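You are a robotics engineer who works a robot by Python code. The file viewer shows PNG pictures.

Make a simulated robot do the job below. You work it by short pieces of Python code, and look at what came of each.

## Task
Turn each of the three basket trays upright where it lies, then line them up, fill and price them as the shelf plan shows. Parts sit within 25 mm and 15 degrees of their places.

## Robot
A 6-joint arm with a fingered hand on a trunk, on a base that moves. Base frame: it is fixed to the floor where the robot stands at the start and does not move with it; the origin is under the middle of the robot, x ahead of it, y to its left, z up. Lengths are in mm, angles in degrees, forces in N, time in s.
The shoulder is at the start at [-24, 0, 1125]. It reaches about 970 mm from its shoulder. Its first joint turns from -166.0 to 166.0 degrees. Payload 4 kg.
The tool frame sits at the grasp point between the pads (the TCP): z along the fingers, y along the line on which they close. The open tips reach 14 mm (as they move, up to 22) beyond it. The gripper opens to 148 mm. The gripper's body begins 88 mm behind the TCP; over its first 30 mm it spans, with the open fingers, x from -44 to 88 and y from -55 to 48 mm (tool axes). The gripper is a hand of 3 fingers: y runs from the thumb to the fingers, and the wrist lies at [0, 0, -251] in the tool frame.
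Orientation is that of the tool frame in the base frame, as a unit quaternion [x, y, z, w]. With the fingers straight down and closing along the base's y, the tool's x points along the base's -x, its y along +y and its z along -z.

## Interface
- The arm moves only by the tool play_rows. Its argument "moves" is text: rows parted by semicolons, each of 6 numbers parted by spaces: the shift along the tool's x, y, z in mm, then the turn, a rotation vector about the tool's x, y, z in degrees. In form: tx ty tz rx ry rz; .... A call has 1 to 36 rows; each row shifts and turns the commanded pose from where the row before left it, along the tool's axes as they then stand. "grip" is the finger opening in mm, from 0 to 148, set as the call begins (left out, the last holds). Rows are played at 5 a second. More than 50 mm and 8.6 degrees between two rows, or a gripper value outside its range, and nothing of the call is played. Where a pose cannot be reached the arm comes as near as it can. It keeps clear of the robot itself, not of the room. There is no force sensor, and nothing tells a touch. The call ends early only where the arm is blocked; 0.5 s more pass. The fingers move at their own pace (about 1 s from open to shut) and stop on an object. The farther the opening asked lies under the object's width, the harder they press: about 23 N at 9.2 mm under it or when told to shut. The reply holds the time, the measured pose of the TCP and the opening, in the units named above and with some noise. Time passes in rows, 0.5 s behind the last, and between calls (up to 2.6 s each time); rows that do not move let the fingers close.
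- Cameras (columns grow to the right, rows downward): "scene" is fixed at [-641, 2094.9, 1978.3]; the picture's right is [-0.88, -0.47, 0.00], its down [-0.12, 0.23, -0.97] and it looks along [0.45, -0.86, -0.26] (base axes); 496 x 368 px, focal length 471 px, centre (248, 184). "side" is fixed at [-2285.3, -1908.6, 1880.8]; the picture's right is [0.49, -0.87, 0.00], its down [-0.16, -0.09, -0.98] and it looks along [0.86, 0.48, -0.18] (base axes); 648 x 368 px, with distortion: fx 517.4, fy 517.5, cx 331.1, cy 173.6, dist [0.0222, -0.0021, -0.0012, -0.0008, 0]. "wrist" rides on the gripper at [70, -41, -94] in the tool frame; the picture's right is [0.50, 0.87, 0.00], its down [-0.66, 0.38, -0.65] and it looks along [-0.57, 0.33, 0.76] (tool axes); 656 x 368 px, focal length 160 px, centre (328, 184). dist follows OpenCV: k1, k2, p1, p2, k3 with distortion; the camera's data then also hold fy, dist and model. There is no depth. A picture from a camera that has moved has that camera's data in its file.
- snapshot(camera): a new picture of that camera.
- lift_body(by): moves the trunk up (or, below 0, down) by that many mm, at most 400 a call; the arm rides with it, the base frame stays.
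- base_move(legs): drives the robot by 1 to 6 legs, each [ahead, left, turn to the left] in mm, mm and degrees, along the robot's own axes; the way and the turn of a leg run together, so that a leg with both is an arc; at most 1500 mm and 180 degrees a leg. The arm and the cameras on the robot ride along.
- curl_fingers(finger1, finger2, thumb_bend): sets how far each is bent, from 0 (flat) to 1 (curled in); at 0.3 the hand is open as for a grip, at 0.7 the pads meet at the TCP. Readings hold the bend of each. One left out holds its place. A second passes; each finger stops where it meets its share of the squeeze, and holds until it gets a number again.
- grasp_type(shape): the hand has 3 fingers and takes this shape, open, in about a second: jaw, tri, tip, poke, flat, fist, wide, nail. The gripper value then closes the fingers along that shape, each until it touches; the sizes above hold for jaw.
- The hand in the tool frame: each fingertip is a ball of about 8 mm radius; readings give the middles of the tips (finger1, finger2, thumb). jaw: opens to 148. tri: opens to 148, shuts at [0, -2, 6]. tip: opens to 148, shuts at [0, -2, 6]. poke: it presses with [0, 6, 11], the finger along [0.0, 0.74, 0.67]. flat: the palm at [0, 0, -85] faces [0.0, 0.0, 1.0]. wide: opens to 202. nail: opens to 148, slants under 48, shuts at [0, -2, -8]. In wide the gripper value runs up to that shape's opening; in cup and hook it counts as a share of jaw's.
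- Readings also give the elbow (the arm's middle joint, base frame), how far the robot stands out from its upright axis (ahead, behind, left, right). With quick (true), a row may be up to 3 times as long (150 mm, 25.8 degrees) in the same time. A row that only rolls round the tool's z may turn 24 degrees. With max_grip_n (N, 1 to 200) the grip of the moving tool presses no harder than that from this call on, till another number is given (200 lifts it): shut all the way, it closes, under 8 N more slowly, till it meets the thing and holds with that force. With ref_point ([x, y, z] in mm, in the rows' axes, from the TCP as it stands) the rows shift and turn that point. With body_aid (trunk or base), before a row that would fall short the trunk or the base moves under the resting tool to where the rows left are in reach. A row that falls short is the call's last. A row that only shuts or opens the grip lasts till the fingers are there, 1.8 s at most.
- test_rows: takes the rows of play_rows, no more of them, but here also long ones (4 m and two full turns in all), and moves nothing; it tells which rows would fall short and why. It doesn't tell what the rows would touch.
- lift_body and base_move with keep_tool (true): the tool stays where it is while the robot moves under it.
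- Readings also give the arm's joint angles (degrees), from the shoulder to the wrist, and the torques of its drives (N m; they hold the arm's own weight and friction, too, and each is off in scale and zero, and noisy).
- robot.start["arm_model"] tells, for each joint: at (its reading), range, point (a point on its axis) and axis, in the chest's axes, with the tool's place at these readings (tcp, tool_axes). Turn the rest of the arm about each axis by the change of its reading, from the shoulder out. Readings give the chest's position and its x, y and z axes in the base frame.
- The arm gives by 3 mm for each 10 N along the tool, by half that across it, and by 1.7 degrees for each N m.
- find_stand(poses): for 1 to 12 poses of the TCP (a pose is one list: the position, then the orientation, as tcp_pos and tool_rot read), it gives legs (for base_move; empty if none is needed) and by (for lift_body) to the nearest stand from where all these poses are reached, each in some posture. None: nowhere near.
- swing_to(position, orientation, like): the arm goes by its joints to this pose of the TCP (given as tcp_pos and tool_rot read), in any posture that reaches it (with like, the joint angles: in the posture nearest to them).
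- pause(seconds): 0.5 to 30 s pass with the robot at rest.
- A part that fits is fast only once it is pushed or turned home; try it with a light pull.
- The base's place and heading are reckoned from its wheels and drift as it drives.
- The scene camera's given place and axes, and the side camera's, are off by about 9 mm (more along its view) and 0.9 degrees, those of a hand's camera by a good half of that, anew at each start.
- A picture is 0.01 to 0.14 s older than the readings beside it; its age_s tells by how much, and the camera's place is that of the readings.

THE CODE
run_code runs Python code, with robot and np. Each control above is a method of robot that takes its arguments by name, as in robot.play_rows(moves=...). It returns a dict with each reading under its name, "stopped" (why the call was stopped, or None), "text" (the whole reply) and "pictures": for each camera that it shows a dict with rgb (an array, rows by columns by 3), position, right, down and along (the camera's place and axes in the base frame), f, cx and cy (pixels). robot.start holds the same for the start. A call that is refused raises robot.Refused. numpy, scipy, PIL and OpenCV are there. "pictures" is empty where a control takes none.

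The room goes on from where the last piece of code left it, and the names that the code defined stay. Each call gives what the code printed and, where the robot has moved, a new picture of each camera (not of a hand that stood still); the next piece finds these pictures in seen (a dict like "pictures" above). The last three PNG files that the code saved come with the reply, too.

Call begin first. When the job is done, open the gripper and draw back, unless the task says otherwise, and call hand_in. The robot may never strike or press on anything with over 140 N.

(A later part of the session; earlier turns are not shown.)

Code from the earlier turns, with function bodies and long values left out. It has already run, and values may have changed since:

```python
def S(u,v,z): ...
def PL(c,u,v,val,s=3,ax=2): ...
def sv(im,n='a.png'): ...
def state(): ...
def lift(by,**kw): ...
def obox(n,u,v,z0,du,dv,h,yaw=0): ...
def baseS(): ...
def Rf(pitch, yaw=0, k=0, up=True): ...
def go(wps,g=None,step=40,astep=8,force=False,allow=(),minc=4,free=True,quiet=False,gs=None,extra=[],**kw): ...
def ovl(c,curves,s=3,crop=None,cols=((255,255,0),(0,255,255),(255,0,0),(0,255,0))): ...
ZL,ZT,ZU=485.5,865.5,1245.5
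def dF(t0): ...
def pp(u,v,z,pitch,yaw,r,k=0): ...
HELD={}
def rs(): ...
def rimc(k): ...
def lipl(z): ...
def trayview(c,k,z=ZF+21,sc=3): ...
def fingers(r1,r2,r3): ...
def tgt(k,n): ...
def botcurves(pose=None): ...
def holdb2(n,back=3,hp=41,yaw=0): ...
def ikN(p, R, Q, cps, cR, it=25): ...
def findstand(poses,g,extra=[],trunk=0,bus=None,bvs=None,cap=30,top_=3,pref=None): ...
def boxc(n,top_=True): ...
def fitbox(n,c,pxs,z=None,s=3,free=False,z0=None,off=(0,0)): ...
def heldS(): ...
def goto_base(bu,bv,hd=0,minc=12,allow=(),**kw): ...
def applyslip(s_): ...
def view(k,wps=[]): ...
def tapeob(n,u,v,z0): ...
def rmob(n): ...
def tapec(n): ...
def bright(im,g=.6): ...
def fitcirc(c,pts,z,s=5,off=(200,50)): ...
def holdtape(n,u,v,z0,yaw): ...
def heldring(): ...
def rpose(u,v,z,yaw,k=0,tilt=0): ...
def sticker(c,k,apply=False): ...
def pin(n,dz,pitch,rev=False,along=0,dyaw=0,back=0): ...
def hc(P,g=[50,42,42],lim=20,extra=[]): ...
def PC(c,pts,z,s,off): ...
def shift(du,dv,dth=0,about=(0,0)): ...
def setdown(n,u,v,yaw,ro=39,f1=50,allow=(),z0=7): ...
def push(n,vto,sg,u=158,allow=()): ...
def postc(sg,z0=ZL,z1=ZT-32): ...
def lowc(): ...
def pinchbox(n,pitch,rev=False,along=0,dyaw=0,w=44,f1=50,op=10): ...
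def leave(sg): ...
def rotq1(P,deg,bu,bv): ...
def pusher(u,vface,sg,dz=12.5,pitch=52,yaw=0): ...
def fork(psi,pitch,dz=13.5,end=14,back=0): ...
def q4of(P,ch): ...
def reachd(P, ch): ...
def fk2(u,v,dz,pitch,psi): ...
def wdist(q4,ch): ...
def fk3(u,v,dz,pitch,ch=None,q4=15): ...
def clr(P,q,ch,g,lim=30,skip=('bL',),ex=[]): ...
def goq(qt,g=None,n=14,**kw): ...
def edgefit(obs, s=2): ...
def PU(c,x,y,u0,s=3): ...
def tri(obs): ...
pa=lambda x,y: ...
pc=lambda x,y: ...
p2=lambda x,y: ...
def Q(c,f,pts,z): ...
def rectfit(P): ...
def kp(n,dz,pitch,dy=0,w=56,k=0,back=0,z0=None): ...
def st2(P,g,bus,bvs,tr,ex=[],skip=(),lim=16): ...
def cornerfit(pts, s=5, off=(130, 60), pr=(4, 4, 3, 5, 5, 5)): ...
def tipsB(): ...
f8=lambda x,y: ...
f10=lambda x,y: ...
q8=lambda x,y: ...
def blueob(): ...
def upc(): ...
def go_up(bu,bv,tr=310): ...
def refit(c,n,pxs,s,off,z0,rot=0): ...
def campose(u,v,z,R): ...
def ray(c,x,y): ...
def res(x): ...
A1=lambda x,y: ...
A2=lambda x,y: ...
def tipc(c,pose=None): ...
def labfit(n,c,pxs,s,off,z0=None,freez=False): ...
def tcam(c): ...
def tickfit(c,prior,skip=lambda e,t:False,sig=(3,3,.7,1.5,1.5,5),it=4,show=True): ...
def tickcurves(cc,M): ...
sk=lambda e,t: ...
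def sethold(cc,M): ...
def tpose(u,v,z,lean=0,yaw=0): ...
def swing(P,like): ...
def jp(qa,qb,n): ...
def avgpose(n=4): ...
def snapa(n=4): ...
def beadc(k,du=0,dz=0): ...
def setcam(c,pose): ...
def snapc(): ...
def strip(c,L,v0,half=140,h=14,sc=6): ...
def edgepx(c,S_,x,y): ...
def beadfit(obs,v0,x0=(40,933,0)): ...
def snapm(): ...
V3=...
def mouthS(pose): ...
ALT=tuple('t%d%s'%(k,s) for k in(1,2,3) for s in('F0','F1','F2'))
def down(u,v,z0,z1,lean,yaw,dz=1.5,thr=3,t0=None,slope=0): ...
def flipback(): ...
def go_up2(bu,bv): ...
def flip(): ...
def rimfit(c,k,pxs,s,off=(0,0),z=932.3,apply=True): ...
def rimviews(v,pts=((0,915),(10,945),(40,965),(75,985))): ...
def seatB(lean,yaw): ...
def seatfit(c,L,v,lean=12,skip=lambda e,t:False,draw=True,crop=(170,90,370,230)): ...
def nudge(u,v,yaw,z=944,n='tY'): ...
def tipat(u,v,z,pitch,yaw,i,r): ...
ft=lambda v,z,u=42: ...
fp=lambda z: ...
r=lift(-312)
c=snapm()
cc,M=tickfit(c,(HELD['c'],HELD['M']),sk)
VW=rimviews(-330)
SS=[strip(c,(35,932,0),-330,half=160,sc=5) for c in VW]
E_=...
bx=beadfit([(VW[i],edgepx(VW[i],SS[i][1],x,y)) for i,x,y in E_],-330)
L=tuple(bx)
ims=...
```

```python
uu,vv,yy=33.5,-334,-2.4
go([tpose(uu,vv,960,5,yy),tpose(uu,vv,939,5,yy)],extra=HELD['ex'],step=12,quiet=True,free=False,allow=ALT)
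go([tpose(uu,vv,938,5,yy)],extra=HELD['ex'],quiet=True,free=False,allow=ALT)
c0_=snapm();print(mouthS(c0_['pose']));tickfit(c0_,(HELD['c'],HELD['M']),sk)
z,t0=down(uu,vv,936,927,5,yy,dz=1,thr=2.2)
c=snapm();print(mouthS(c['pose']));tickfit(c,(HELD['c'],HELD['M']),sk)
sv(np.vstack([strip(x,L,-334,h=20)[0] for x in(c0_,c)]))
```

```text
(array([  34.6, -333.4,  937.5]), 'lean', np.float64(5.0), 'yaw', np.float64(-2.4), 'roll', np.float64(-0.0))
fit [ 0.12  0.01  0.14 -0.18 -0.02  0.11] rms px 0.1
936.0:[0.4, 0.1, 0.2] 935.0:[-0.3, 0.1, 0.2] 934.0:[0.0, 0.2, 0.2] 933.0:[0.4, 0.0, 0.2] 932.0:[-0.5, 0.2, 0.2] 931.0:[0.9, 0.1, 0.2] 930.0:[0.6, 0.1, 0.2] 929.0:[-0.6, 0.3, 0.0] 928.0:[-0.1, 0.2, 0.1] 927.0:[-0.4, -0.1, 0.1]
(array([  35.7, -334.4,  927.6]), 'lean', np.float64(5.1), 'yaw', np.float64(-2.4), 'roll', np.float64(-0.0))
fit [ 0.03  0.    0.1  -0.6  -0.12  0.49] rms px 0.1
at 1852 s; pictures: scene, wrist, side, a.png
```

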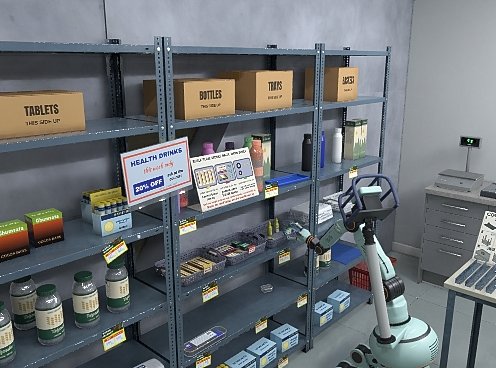

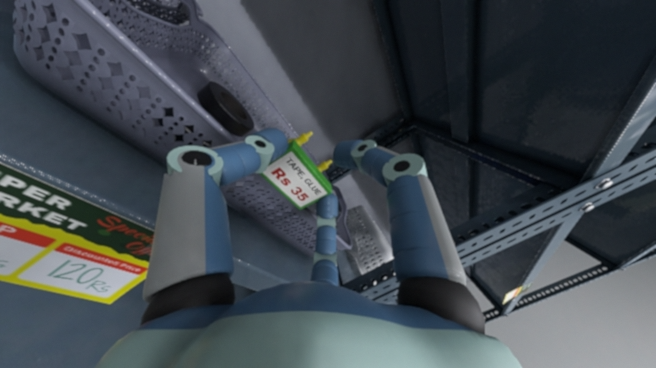

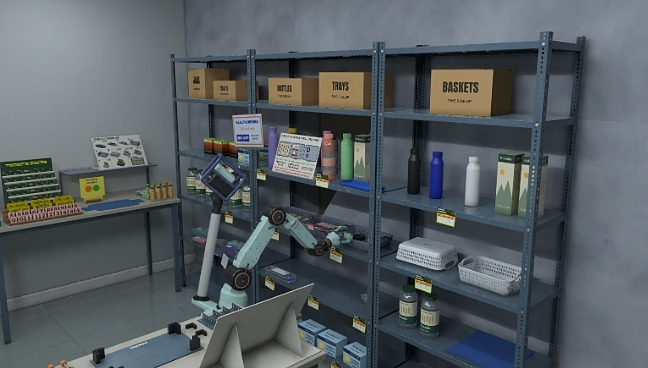

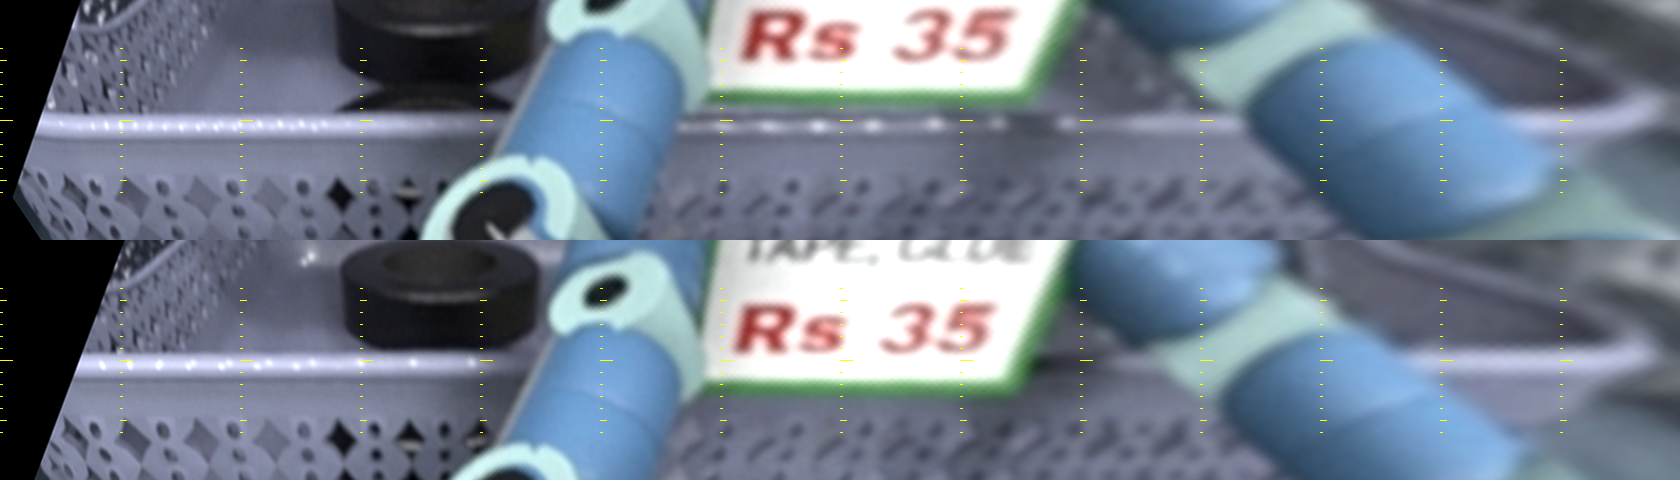

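```python
go([tpose(uu+.3,vv,925.5,7,yy)],extra=HELD['ex'],quiet=True,free=False,allow=ALT);print(dF(t0).round(1))
z,t0=down(uu+.5,vv,924,908,7,yy,dz=1.5,thr=1.8,t0=t0,slope=.125)
c=snapm();print(mouthS(c['pose']));tickfit(c,(HELD['c'],HELD['M']),sk)
sv(strip(c,L,-334,h=28)[0])
```

```text
[-1.1 -0.1  0.4]
924.0:[1.3, -0.1, 0.3] 922.5:[1.6, -0.1, 0.3] 921.0:[1.1, 0.0, 0.3] 919.5:[1.0, -0.2, 0.2] 918.0:[1.9, -0.0, 0.3] 916.5:[1.1, -0.1, 0.1] 915.0:[1.4, -0.2, 0.3] 913.5:[1.3, -0.1, 0.3] 912.0:[-0.2, 0.2, 1.4] 910.5:[-0.8, 0.8, 3.7]
(array([  37.7, -335.4,  914.2]), 'lean', np.float64(7.5), 'yaw', np.float64(-2.5), 'roll', np.float64(-0.1))
fit [-0.64  0.71  0.34 -0.09  0.34  1.31] rms px 0.1
at 1858 s; pictures: scene, wrist, side, a.png
```

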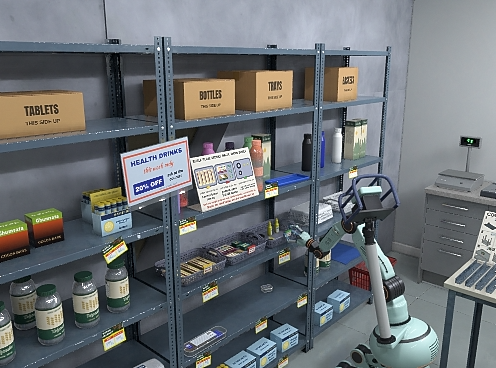

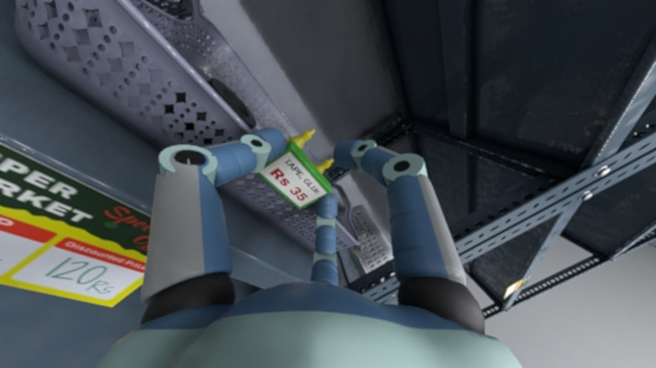

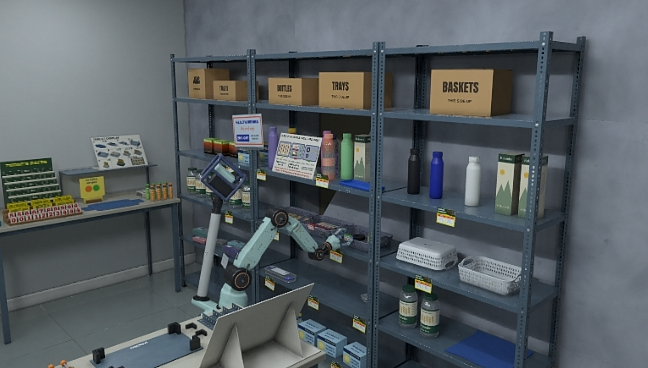

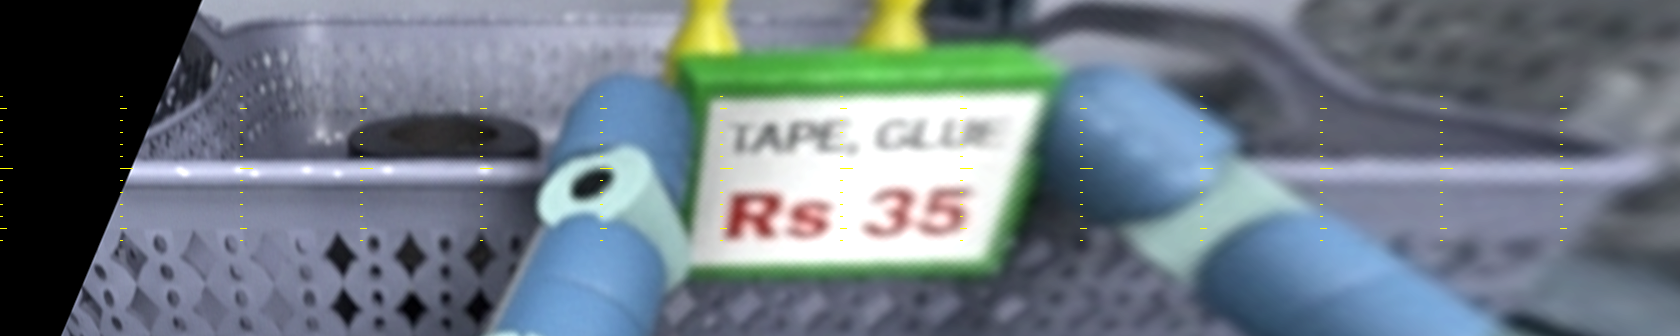

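```python
go([tpose(uu+1.7,vv,915,7,yy)],extra=HELD['ex'],quiet=True,free=False,allow=ALT);print(dF(t0).round(1))
fingers(18,43,43);print(dF(t0).round(1),rs())
c=snapm();im1=strip(c,L,-334,h=28)[0]
go([tpose(uu+1.7,vv,918,7,yy),tpose(uu-7,vv,920,7,yy),tpose(2,vv,927,7,yy)],quiet=True,allow=ALT,step=8)
TH=dict(HELD);HELD.clear()
fingers(40,60,60);c=snapm();sv(np.vstack([im1,strip(c,L,-334,h=28)[0]]))
ln,im=seatfit(c,(35.5,932.3,-2.5),-335,12);sv(im,'b.png')
```

```text
[-1.7  0.1  2.1]
[-2.3 -0.6  5.3] [np.float64(17.813478043324384), np.float64(43.104524124504614), np.float64(45.30099336659186)]
fit [-0.51  2.77  2.61 -0.03  2.02 -0.04] rms px 0.1
seat point [  33.2 -332.1  931.5] lean 10.0 roll 0.0 yaw -2.5
at 1864 s; pictures: scene, wrist, side, a.png, b.png
```

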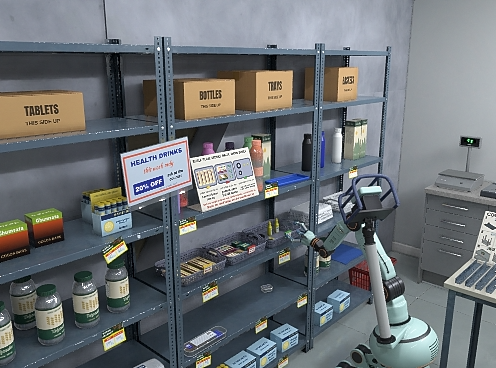

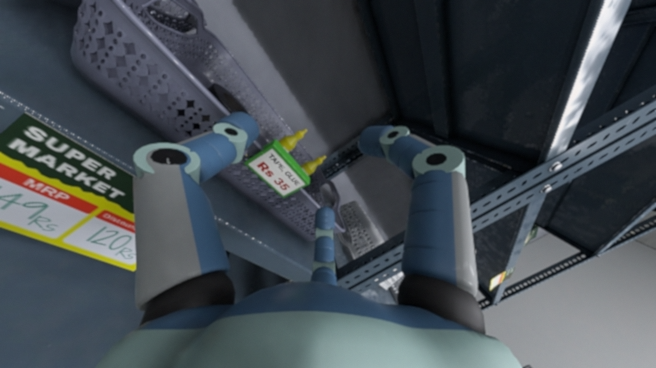

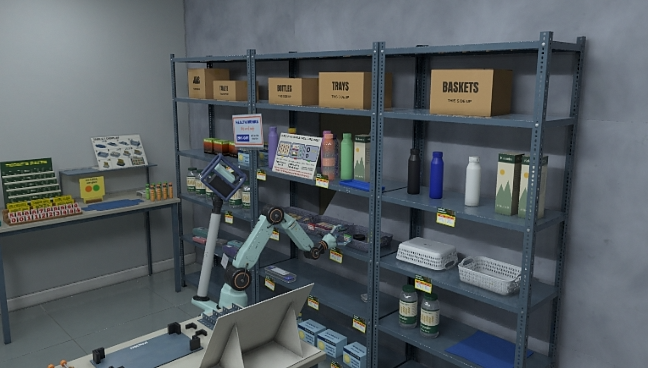

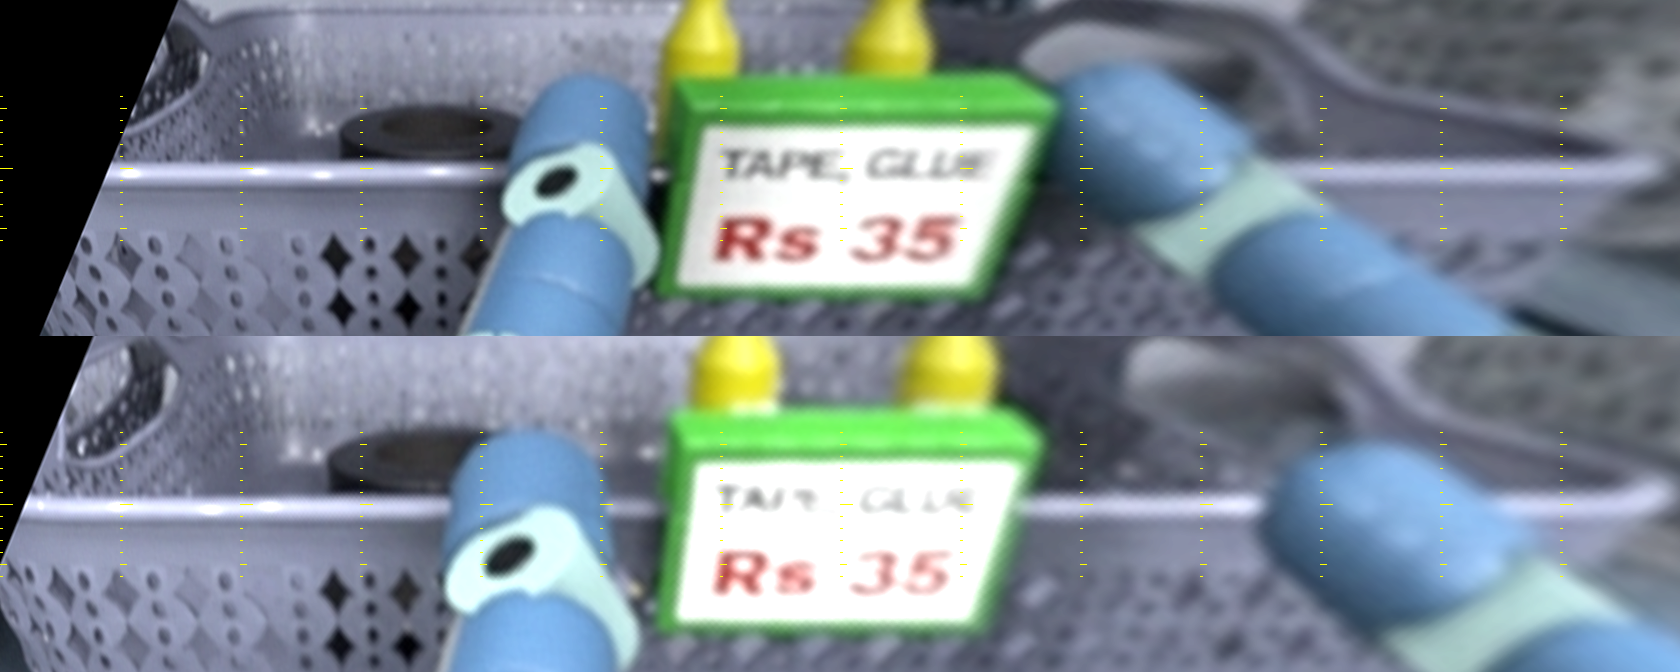

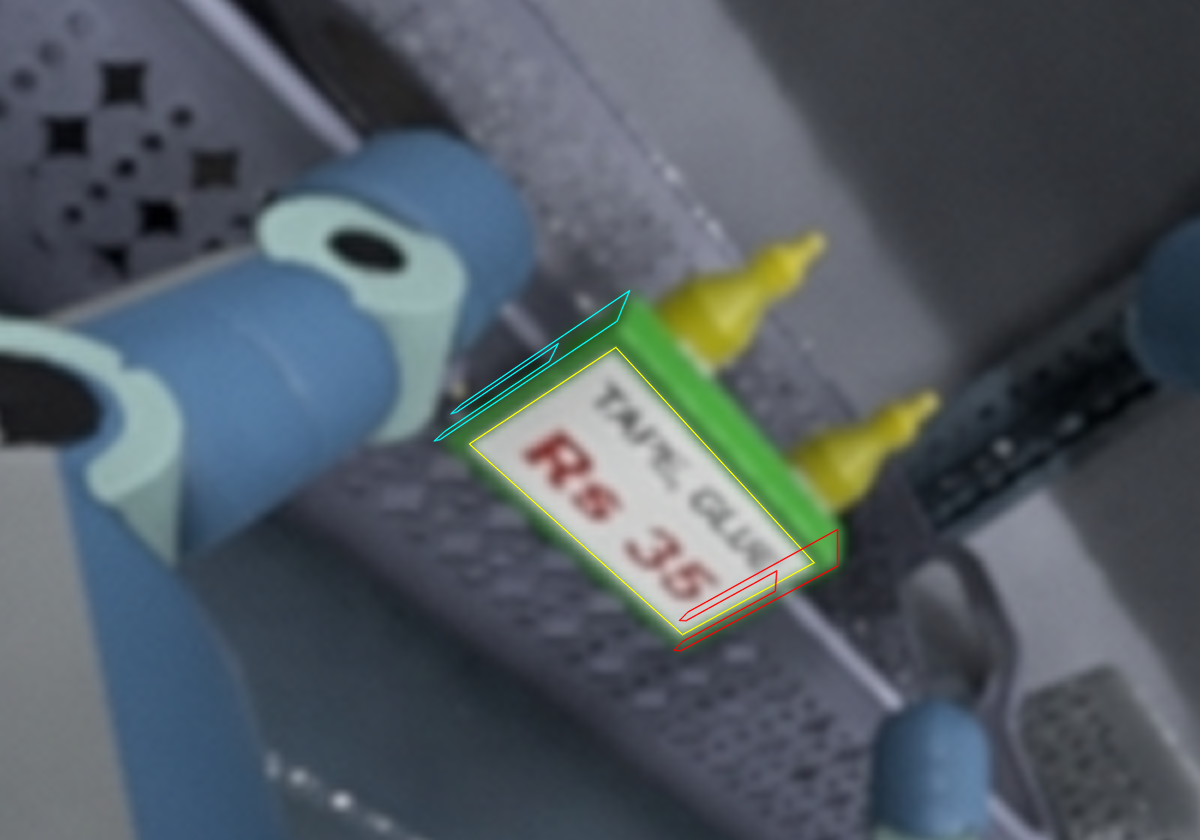

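```python
obox('tG',32,-333,910,14,56,38,-2)
go([pp(-20,-300,965,-10,0,39),pp(-20,-20,965,-10,0,39),pp(10,2,958,-8,-2,39)],step=30,allow=('tR',))
c=snapm();WCH=(-1,.5,.5)
sv(ovl(c,[beadc(2),lipl(ZT)],s=4,crop=(0,0,450,300)),'b.png')
```

```text
chk n=14 err 0.0 dq 4 q4 105..121 q5 -15..31 q6 -70..-61 q7 32..73 {'t2F2': '15 tip3@13'}
at 1868 s; pictures: scene, wrist, side, b.png
```

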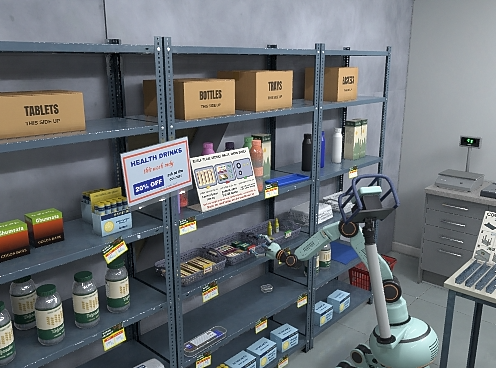

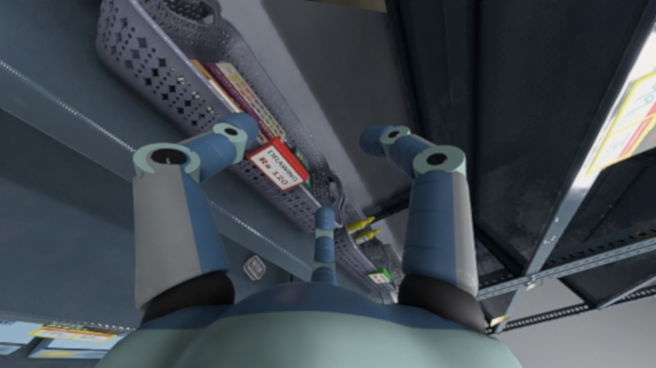

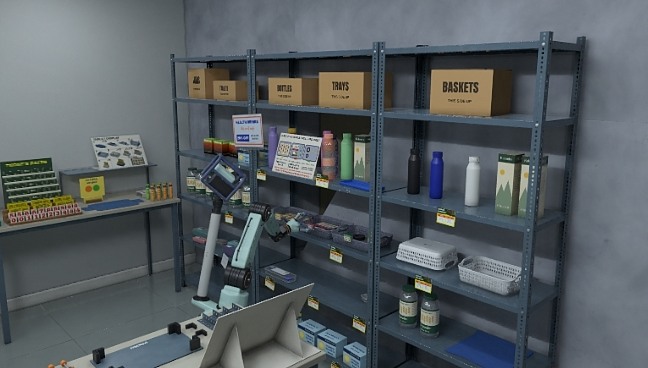

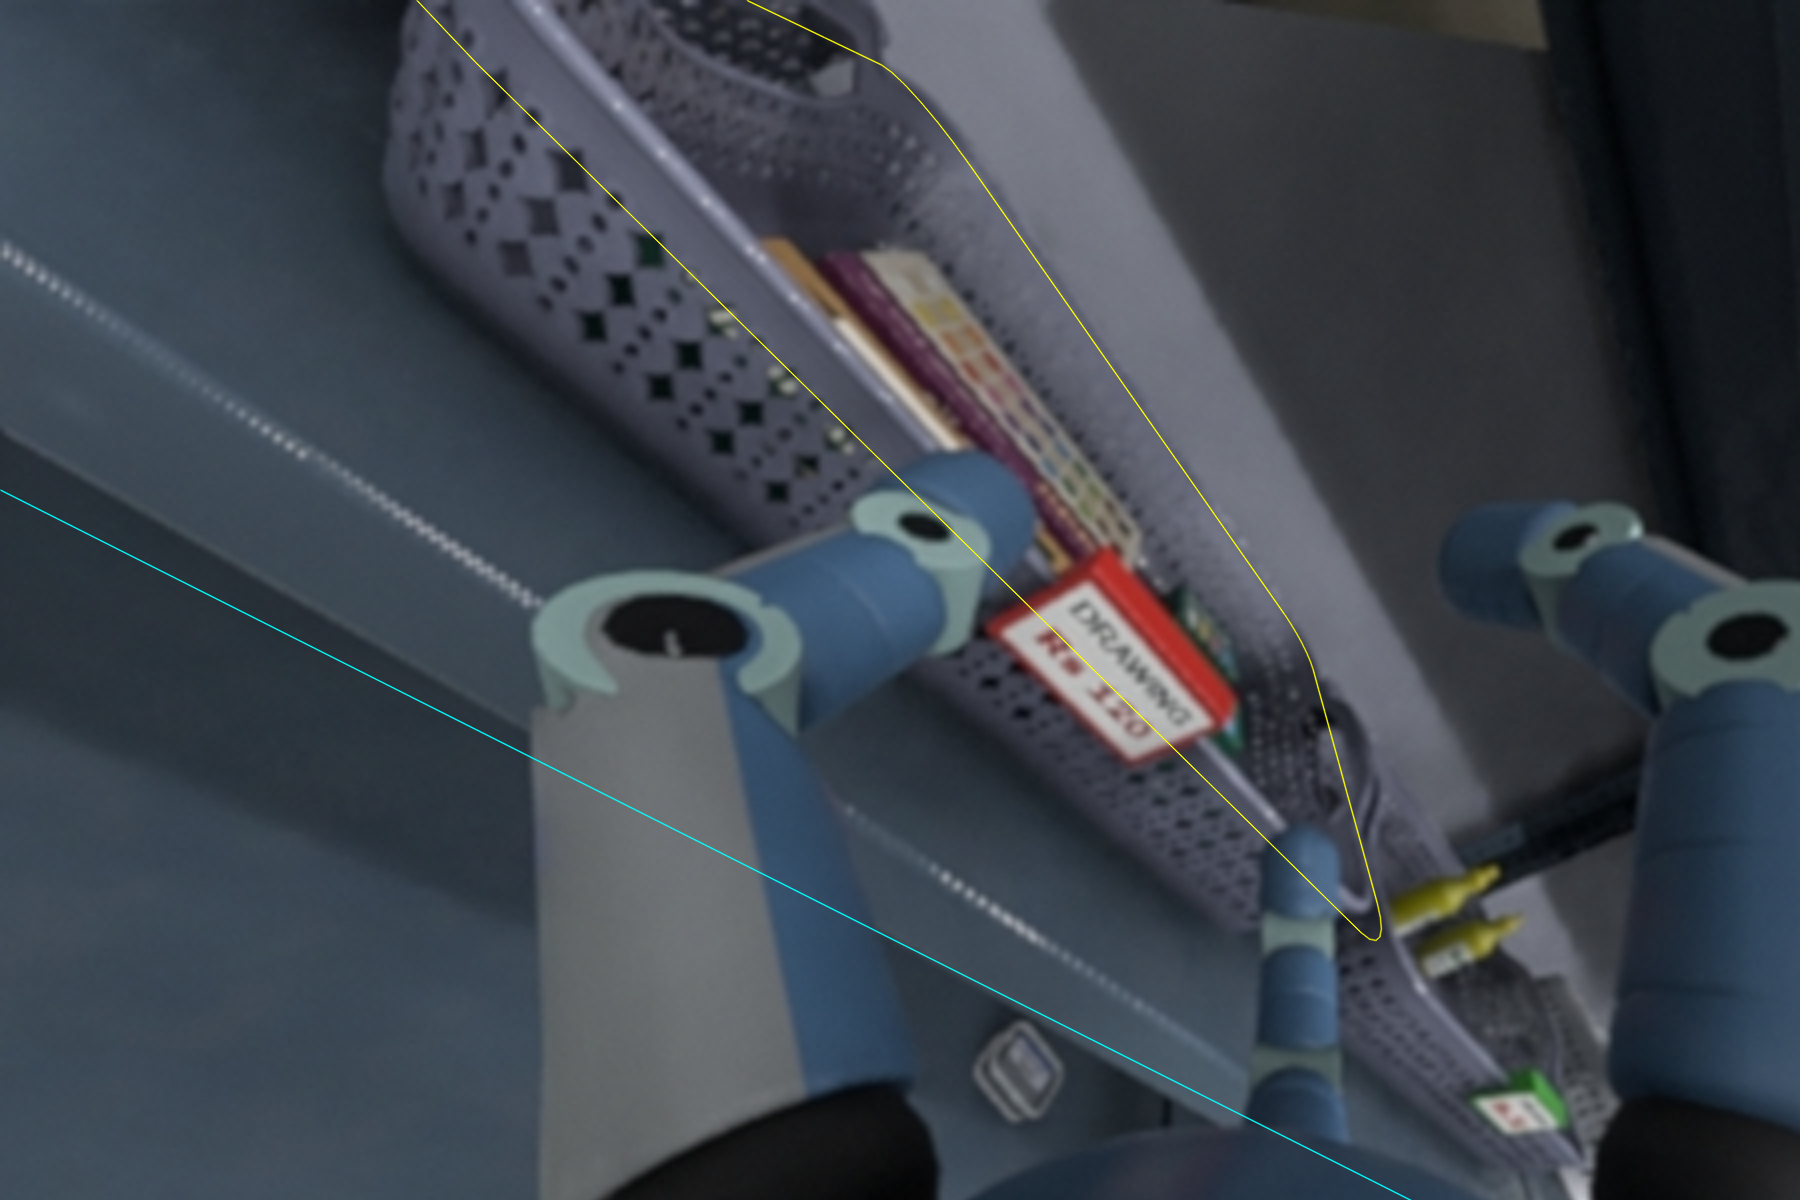

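```python
print([PL(c,*p,ZT,s=4).round(1) for p in((10,252),(300,453),(530,602),(945,878),(1035,938))])
print([PL(c,*p,932.6,s=4).round(1) for p in((620,105),(757,257),(880,395),(1235,775),(1275,820))])
ln,im=seatfit(c,(47,932.3,-2.2),6,15,crop=(200,100,400,240));sv(im)
```

```text
[array([ 31.1, 142.2, 865.5]), array([ 28.4, 112.9, 865.5]), array([ 27.3,  82.5, 865.5]), array([ 22.3, -11.4, 865.5]), array([ 20.5, -43.7, 865.5])]
[array([ 59.6, 124.4, 932.6]), array([ 58.1, 101.6, 932.6]), array([ 55.9,  75.6, 932.6]), array([ 54.2, -51.9, 932.6]), array([ 52.7, -75.9, 932.6])]
fit [-0.74 -4.59 -3.99  1.55  3.4  -0.68] rms px 0.1
seat point [ 50.9   1.1 933. ] lean 11.6 roll 0.3 yaw -0.5
at 1868 s; pictures: a.png
```

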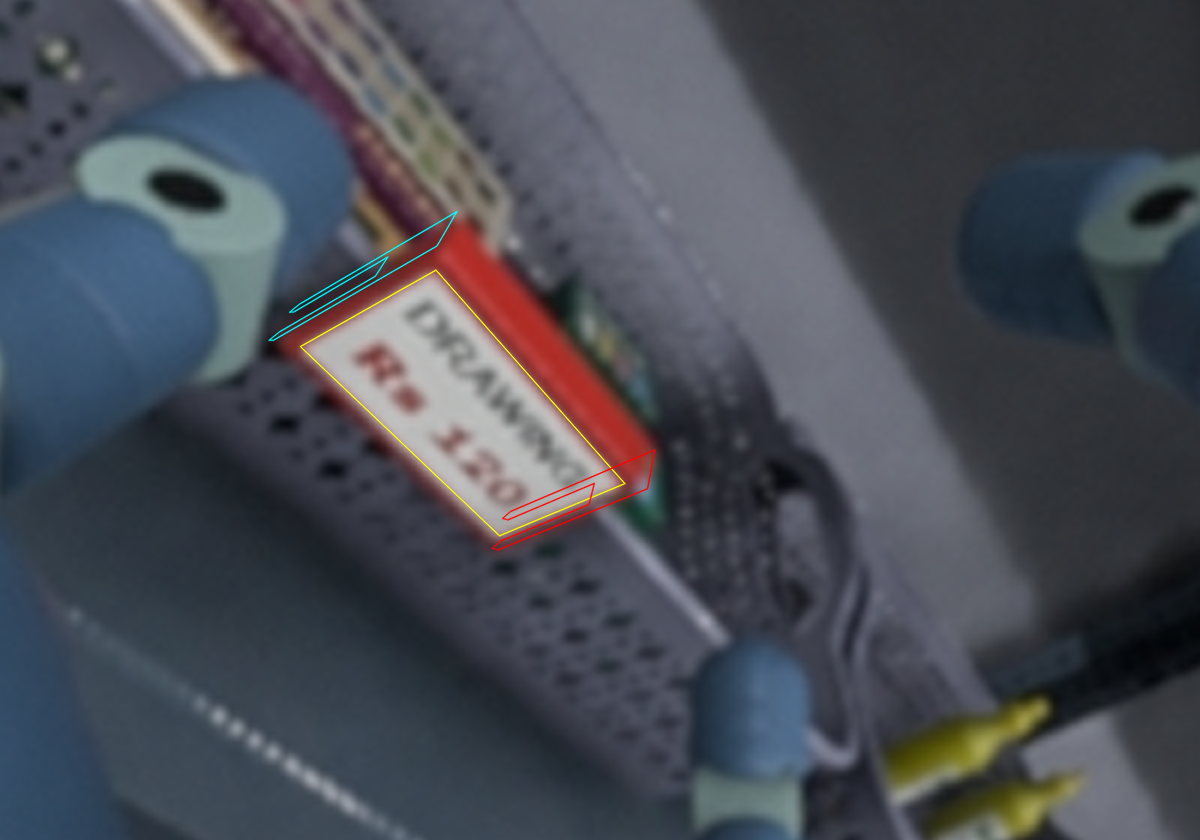

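```python
shift(19,3,-3.0,(0,0));print(baseS());state()
obox('tR',32,0,910,14,56,38,0);obox('tG',32,-337,910,14,56,38,0);obox('tY',32,337,910,14,56,38,0)
b=baseS();go([pp(-45,-20,975,-10,0,39),pp(-50,b[1]+30,985,-10,b[2],39)],step=30,allow=('tR',));fingers(30,47,47);state()
```

```text
[-689.42 -238.75    3.22]
t 1868.2 tcpS [-16.57  -1.95 978.7 ] z [0.99, 0.02, 0.14] y [-0.06, -0.87, 0.5] gap 70.7 q [-27.1  16.9 104.8  31.4 -60.6  31.9] trunk 0.0
chk n=9 err 0.0 dq 5 q4 105..124 q5 -1..31 q6 -66..-60 q7 32..61 {}
t 1871.2 tcpS [ -61.27 -208.44 1003.3 ] z [0.98, 0.06, 0.17] y [-0.04, -0.87, 0.49] gap 52.5 q [  0.6   2.1 124.1  -0.7 -60.2  60.5] trunk 0.0
at 1871 s; pictures: scene, wrist, side
```

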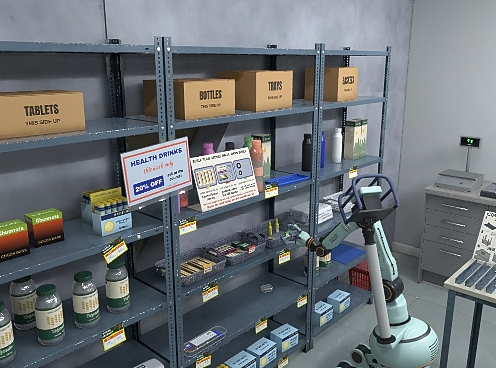

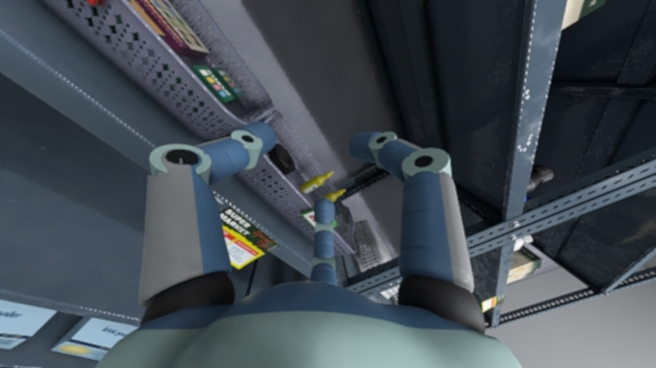

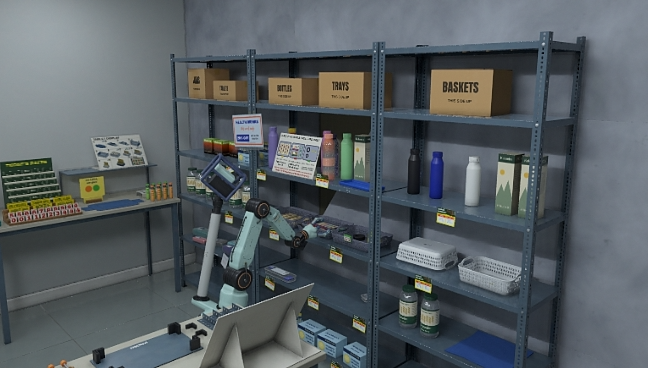

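```python
flipback()
goto_base(-590,-235);goto_base(-560,-300)
c3f=view(3,[(S(-40,-320,1030),Rf(48,0,0,True))]);sv(trayview(c3f,3));sv(ovl(c3f,[rimc(3),lipl(ZT)],s=2.8),'b.png')
```

```text
t 1876.6 tcpS [-224.59 -216.35 1007.2 ] z [0.61, 0.03, -0.79] y [0.44, -0.85, 0.31] gap 52.4 q [  0.2 -24.1 109.9  -0.4  42.2  60.4] trunk 0.0
base [-581.32 -236.19    0.12]
base [-560.11 -298.21    0.12]
opt {} q [  0. -24.  93.  -0.  36.  60.] [  7.  -7. 110.  10.  42. 109.]
at 1885 s; pictures: scene, wrist, side, a.png, b.png
```

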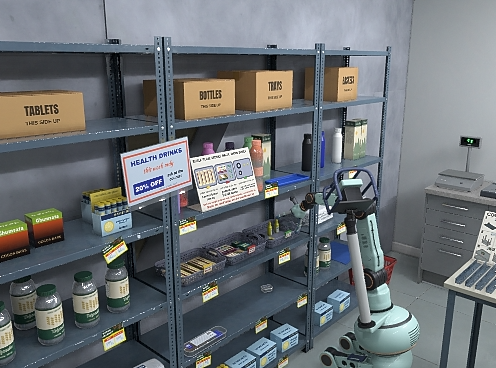

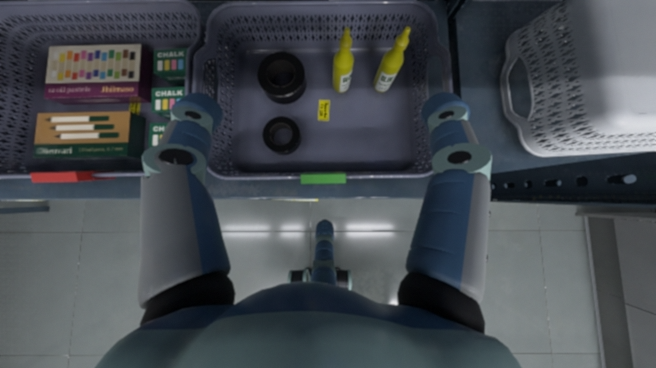

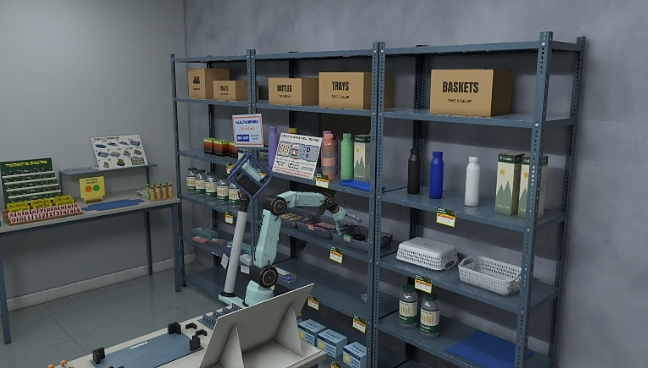

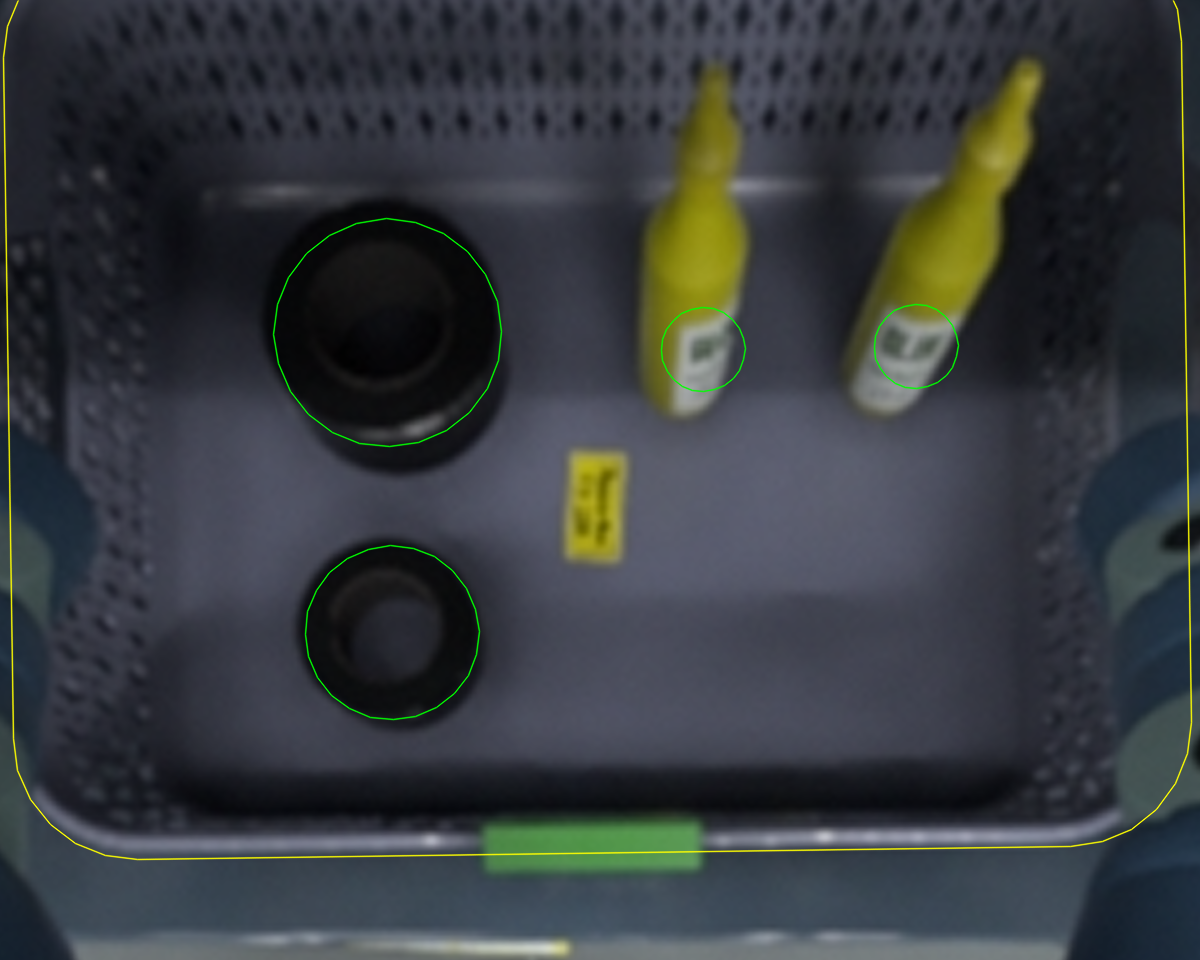

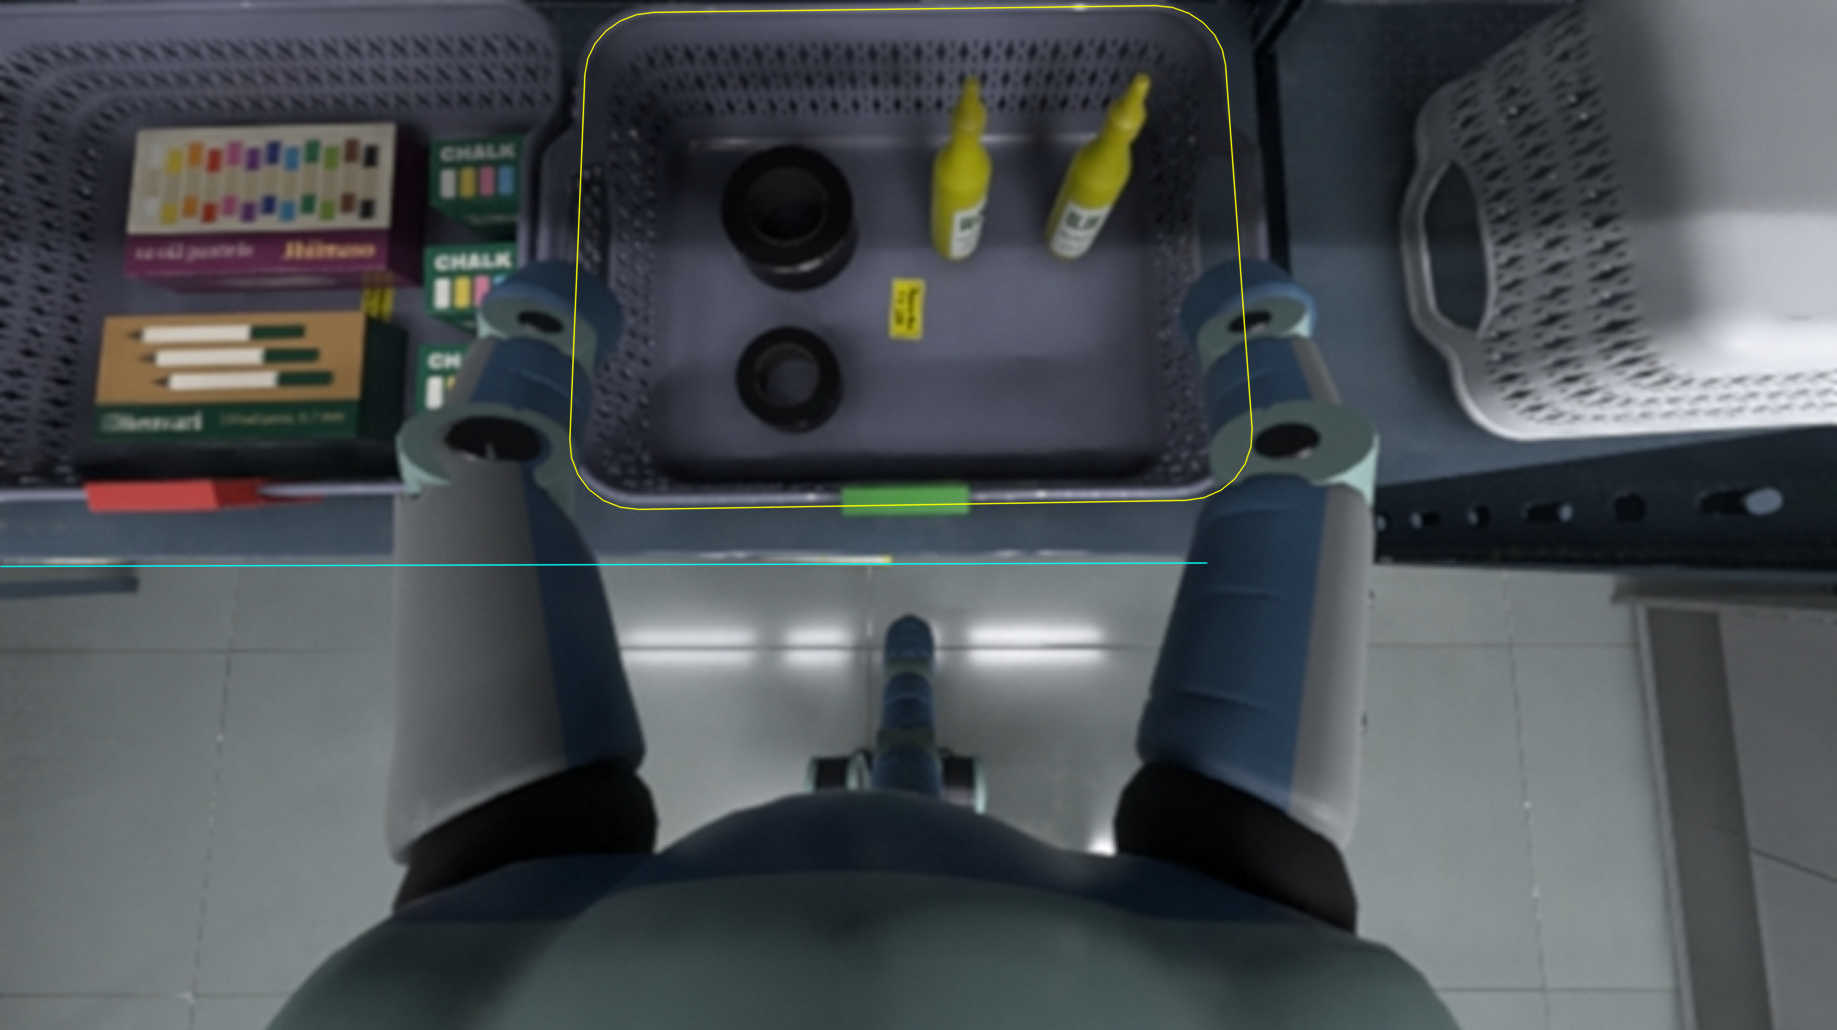

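```python
fingers(50,50,50);go([(S(-70,-300,1030),Rf(45,0,1,False))],quiet=True)
goto_base(-560,0)
c2f=view(2);sv(ovl(c2f,[rimc(2),lipl(ZT)],s=2.8),'a.png')
fingers(50,50,50);go([(S(-70,0,1030),Rf(45,0,1,False))],quiet=True)
goto_base(-560,337)
c1f=view(1);sv(ovl(c1f,[rimc(1),lipl(ZT)],s=2.8),'b.png');sv(trayview(c1f,1),'c.png')
```

```text
base [-563.39   -2.53    1.02]
opt {} q [ -0. -23.  94.  -1.  35. 120.] [  0.  -8. 109.   0.  35. 121.]
base [-553.72  347.91    0.42]
opt {} q [  0. -23.  95.   0.  35. 117.] [  2.  -9. 109.   3.  35. 120.]
at 1907 s; pictures: scene, wrist, side, a.png, b.png, c.png
```

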